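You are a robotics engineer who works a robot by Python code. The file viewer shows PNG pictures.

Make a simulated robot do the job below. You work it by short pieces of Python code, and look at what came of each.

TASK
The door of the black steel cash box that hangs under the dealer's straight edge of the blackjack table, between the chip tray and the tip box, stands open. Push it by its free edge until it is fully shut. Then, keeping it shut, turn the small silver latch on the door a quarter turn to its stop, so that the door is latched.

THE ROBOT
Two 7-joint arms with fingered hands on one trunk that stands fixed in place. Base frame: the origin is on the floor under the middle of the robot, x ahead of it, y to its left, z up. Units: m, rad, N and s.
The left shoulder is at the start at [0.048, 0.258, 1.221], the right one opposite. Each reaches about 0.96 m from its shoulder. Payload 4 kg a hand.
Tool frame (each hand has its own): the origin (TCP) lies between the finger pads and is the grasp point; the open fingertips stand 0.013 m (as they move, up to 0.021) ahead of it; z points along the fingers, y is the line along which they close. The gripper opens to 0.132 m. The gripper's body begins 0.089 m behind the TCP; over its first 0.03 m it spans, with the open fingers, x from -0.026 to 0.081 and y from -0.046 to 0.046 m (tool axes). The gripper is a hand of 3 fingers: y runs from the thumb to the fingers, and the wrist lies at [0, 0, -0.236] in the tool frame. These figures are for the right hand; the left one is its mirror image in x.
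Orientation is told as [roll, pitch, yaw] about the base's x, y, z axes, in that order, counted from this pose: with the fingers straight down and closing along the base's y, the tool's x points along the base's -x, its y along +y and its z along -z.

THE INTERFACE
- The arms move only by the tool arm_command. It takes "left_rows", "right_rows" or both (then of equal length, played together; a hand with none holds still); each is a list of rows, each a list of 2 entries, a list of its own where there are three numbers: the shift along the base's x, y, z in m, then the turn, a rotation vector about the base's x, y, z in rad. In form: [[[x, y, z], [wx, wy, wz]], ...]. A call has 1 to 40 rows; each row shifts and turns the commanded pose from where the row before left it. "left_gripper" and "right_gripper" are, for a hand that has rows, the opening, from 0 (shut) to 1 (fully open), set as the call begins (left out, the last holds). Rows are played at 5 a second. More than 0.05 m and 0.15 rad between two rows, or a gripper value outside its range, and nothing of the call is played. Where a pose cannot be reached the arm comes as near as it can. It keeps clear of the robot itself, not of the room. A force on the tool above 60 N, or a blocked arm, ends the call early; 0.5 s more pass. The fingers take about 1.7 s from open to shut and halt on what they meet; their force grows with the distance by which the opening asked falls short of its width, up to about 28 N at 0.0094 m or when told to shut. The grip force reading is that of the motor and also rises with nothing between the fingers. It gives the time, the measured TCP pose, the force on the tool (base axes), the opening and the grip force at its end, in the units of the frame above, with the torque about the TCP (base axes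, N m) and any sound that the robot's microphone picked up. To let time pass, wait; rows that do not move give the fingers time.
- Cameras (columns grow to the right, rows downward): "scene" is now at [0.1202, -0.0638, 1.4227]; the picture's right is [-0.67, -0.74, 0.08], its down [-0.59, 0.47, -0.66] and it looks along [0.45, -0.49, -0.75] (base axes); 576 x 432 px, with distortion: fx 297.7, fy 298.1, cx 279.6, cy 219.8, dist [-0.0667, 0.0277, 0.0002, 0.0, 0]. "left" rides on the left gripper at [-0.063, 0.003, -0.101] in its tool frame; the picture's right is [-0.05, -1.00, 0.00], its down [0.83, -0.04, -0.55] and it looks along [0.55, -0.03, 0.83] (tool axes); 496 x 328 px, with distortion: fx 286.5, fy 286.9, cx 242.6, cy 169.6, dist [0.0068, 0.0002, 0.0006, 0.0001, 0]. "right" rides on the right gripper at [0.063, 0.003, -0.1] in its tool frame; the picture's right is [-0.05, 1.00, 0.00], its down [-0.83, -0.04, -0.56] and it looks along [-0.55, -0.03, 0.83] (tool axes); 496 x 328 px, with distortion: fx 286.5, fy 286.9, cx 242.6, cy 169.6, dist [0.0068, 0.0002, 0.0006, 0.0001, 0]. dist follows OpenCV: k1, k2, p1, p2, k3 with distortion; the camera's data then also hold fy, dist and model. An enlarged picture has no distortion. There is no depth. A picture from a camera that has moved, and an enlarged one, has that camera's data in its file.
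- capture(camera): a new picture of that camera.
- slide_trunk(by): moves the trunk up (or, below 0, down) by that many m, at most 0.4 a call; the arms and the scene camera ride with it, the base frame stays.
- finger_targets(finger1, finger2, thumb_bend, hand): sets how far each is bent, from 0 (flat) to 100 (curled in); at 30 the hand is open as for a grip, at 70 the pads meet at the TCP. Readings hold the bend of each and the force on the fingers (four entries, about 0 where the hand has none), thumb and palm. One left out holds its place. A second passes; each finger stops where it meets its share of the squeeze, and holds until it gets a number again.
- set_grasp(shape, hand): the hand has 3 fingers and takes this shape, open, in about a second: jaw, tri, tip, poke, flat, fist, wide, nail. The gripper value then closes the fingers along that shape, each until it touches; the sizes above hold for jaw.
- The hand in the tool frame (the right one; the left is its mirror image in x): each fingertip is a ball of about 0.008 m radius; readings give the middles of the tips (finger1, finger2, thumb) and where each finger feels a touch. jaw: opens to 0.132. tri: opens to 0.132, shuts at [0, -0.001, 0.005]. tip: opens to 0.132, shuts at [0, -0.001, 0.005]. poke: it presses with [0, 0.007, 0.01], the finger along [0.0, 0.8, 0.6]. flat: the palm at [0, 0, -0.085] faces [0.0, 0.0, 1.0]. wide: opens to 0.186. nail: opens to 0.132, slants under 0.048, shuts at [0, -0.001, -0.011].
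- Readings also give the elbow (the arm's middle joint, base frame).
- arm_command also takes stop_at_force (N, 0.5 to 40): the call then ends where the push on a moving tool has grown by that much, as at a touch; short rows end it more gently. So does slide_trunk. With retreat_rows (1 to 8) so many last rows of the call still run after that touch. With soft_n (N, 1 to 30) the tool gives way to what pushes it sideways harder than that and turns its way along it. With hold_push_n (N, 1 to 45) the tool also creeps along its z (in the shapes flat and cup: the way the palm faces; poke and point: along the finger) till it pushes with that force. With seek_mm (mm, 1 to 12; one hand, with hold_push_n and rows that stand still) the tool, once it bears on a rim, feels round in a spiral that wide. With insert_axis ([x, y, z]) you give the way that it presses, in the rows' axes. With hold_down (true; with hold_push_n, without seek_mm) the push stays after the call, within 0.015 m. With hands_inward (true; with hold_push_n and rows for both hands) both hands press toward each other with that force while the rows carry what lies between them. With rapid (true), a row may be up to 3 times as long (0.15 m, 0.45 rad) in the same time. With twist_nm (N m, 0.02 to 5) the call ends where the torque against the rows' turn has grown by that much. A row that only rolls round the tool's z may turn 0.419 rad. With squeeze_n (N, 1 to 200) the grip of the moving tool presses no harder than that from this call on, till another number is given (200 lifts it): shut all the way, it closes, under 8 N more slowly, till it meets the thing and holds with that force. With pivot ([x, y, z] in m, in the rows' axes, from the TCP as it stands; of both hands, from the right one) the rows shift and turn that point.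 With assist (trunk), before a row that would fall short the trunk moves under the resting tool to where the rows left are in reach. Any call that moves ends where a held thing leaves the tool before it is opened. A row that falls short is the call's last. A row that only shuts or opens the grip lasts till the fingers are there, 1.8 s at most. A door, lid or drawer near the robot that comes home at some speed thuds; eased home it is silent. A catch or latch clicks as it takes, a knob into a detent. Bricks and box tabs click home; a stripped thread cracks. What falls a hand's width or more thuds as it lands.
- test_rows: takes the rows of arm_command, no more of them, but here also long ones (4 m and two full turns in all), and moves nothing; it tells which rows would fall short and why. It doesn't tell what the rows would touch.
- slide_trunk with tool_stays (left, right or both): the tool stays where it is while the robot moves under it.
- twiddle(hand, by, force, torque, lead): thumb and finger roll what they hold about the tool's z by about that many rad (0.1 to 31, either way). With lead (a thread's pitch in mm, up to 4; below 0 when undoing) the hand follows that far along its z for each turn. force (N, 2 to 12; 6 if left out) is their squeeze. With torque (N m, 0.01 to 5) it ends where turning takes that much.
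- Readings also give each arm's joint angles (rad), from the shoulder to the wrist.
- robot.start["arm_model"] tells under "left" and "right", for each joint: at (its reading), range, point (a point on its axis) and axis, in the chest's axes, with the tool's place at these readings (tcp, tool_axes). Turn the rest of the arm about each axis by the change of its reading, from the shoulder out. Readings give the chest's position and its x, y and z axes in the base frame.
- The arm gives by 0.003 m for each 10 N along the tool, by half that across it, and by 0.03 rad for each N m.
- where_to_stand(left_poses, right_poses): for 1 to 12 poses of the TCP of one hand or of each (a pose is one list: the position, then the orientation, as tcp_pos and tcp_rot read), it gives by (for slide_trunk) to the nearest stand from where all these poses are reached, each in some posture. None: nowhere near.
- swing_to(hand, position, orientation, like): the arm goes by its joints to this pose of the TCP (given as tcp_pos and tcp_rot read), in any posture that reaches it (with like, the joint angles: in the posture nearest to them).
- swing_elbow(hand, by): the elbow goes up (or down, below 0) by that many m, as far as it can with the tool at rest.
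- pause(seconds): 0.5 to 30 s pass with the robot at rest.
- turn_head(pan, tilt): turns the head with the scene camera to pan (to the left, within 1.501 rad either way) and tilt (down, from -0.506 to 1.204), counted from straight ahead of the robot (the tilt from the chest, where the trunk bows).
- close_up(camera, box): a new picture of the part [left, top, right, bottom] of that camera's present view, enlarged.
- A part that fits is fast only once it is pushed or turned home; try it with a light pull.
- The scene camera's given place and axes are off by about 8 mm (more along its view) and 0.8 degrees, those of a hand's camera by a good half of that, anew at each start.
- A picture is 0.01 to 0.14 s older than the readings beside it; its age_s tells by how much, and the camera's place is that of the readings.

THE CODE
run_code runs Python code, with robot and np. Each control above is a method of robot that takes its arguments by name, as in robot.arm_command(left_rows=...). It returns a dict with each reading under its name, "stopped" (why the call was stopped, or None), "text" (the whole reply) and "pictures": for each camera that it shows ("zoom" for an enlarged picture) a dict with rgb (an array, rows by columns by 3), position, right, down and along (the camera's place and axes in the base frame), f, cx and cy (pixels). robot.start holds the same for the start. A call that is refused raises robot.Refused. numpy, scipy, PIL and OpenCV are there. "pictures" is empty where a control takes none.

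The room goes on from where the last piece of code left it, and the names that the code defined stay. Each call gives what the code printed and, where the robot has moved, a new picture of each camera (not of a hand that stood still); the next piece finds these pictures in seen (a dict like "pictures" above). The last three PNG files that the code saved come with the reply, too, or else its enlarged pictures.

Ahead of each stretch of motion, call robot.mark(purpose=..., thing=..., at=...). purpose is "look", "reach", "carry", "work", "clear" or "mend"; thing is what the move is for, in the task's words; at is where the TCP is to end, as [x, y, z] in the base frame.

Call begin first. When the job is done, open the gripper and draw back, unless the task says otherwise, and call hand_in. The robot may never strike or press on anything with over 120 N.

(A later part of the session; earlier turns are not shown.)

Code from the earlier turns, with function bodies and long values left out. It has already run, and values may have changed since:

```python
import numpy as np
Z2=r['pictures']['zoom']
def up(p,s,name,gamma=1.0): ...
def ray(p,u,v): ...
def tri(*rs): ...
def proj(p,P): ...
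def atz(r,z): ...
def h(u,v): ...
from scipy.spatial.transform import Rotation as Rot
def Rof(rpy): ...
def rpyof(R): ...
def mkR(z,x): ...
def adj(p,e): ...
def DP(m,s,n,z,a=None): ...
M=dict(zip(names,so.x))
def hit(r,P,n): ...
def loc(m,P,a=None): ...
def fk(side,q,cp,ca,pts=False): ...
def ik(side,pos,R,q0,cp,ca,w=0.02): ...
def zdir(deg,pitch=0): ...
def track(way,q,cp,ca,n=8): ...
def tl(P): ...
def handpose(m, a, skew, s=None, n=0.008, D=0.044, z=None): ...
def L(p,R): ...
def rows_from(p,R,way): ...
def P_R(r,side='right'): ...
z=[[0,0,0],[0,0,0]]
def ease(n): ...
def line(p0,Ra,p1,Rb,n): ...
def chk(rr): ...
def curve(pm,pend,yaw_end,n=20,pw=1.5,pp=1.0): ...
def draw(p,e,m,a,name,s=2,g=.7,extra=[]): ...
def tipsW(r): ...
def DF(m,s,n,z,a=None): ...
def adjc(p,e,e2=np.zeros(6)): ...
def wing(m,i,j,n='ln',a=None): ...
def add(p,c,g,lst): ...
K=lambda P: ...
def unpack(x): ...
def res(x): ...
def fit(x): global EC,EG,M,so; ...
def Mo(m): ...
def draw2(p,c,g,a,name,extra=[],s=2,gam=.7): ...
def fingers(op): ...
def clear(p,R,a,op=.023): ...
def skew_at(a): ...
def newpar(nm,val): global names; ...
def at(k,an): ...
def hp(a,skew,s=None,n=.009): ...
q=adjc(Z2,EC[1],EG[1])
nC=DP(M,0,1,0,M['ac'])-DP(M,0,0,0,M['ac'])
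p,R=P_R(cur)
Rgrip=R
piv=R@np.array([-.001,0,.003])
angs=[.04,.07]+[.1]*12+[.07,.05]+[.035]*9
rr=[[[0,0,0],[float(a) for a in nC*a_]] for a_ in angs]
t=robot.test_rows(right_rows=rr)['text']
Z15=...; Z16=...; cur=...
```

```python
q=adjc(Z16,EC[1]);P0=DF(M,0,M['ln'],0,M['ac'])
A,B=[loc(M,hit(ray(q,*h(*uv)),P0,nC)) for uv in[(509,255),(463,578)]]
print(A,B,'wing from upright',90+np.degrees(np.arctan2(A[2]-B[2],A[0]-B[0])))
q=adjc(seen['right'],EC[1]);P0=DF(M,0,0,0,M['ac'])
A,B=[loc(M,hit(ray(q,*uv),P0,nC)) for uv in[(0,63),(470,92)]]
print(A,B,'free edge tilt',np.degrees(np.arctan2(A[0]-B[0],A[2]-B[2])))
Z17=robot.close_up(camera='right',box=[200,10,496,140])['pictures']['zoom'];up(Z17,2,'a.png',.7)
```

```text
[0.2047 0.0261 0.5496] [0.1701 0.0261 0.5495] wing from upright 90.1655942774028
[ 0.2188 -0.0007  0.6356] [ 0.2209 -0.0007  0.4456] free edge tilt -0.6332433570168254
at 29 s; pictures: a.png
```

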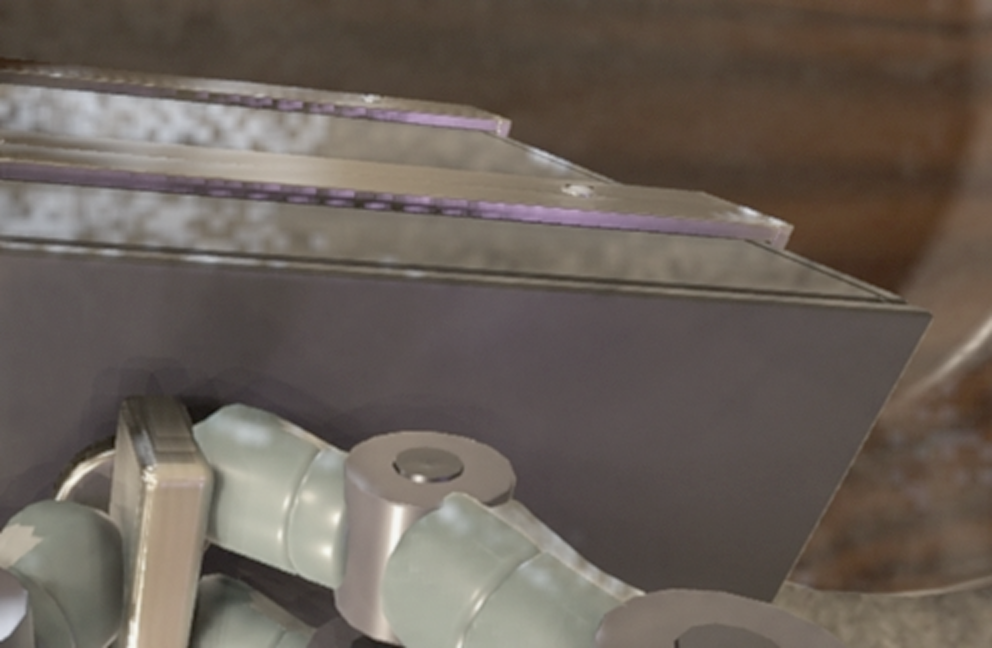

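```python
p,R=P_R(cur)
back=nC+np.array([0,0,.12]);back/=np.linalg.norm(back)
r1=[z]+[[[float(a) for a in back*d],[0,0,0]] for d in(.005,.012,.018)]
r2=[[[float(a) for a in back*d],[0,0,0]] for d in(.02,.025,.025,.018,.008)]
t=robot.test_rows(right_rows=r1+r2)['text'];print(t)
if t.startswith('every row'):
    robot.mark(purpose='clear',thing='small silver latch',at=[float(a) for a in p+back*.131])
    cur=robot.arm_command(right_rows=r1,right_gripper=0.27);print(cur['stopped'],cur['right_opening'],cur['right_finger forces'])
    if not cur['stopped']:
        cur=robot.arm_command(right_rows=r2,right_gripper=1.0)
    print(cur['text'])
    Z18=robot.close_up(camera='scene',box=[228,155,328,235])['pictures']['zoom']
    Z19=robot.close_up(camera='right',box=[110,0,400,192])['pictures']['zoom']
    up(Z18,2,'a.png',.6);up(Z19,2,'b.png',.7)
```

```text
every row is in reach
right fingertips at the last pose, as now bent (base frame): [[0.43, -0.49, 0.558], [0.446, -0.472, 0.557], [0.441, -0.48, 0.577]]
None 0.0352 [0.1, 0.0, 0.0, 0.0, 0.0, 0.0]
time_s: 33.1
left_tcp_pos: [0.4078, 0.1615, 0.66]
left_tcp_rot: [0.002, 0.0, -0.001]
left_wrist_force: [0.6, 0.1, -0.3]
left_moment: [0.0, -0.02, 0.01]
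left_opening: 0.1318
left_grasp_force: 0.1
left_shape: jaw
left_bend: [30.0, 30.0, 30.0]
left_finger forces: [0.0, 0.0, 0.0, 0.0, 0.1, 0.0]
left_fingertips: [[-0.0109, 0.0736, 0.0052], [0.012, 0.0734, 0.0052], [-0.0003, -0.0746, 0.0036]]
left_joint angles: [0.293, 0.452, -0.682, 2.335, 0.387, -2.011, 2.477]
left_elbow: [0.1282, 0.3902, 0.764]
right_tcp_pos: [0.4377, -0.4774, 0.5692]
right_tcp_rot: [-1.426, 0.174, 0.793]
right_wrist_force: [-0.7, 0.4, 0.4]
right_moment: [-0.01, 0.03, 0.02]
right_opening: 0.1306
right_grasp_force: 0.0
right_shape: jaw
right_bend: [30.0, 30.0, 31.0]
right_finger forces: [0.1, 0.0, 0.1, 0.0, 0.1, 0.0]
right_fingertips: [[0.0115, 0.0726, 0.0049], [-0.012, 0.0745, 0.0052], [-0.0003, -0.0749, 0.0044]]
right_joint angles: [0.014, 0.864, -0.846, 1.592, -1.033, -1.492, -0.956]
right_elbow: [0.0569, -0.5038, 0.8415]
right joints allow a turn about the tool's z of: [4.014, -2.094]
trunk travel left (down, up): [-0.128, 0.334]
chest position: [0.0677, -0.0019, 1.0881]
chest axes: [[0.9592, 0.0002, -0.2829], [0.0, 1.0, 0.0008], [0.2829, -0.0008, 0.9592]]
head pan, tilt: [-0.742, 0.764]
at 33 s; pictures: scene, right, a.png, b.png
```

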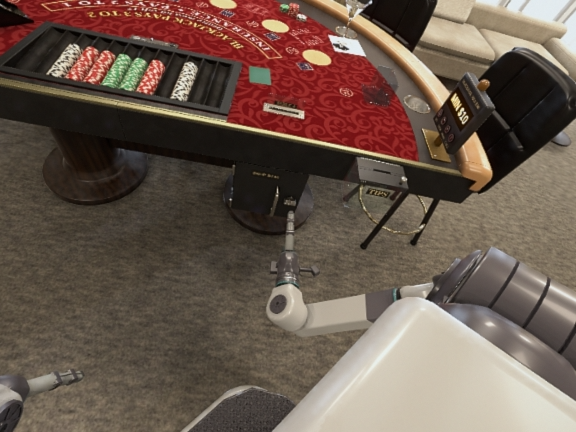

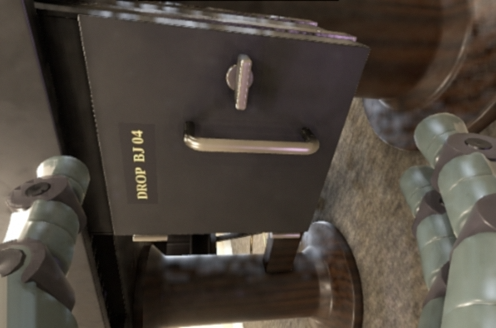

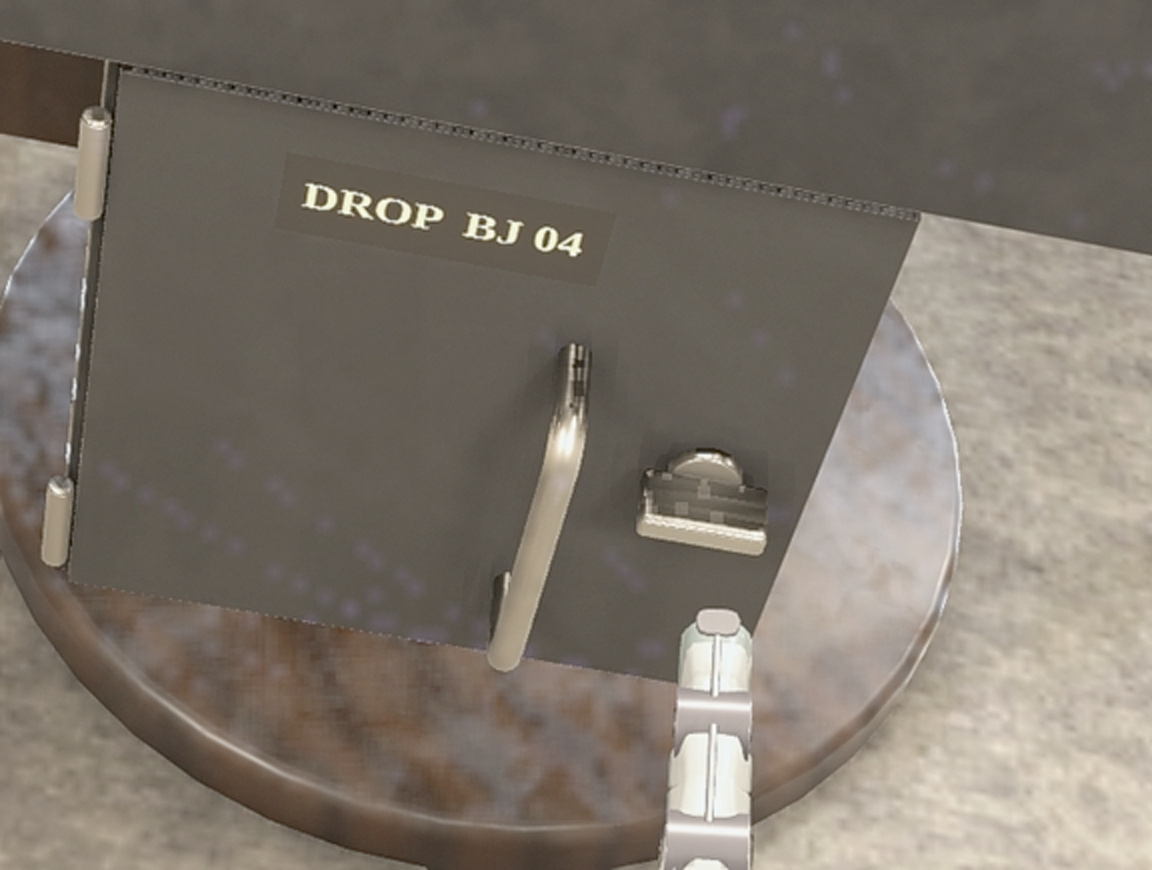

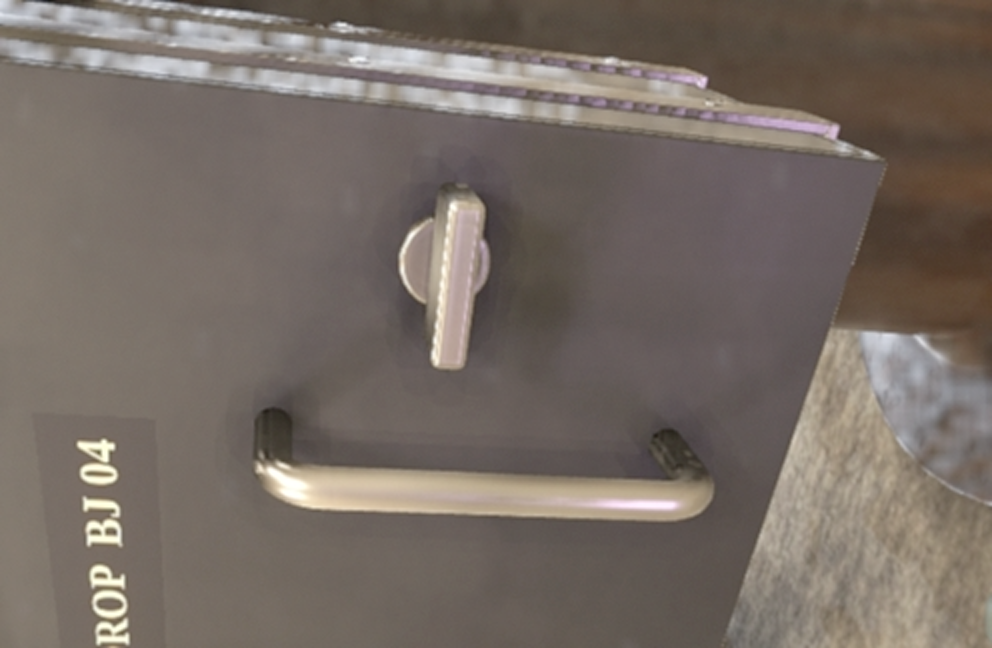

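Request:
hand_in()

```text
Handed in.
```

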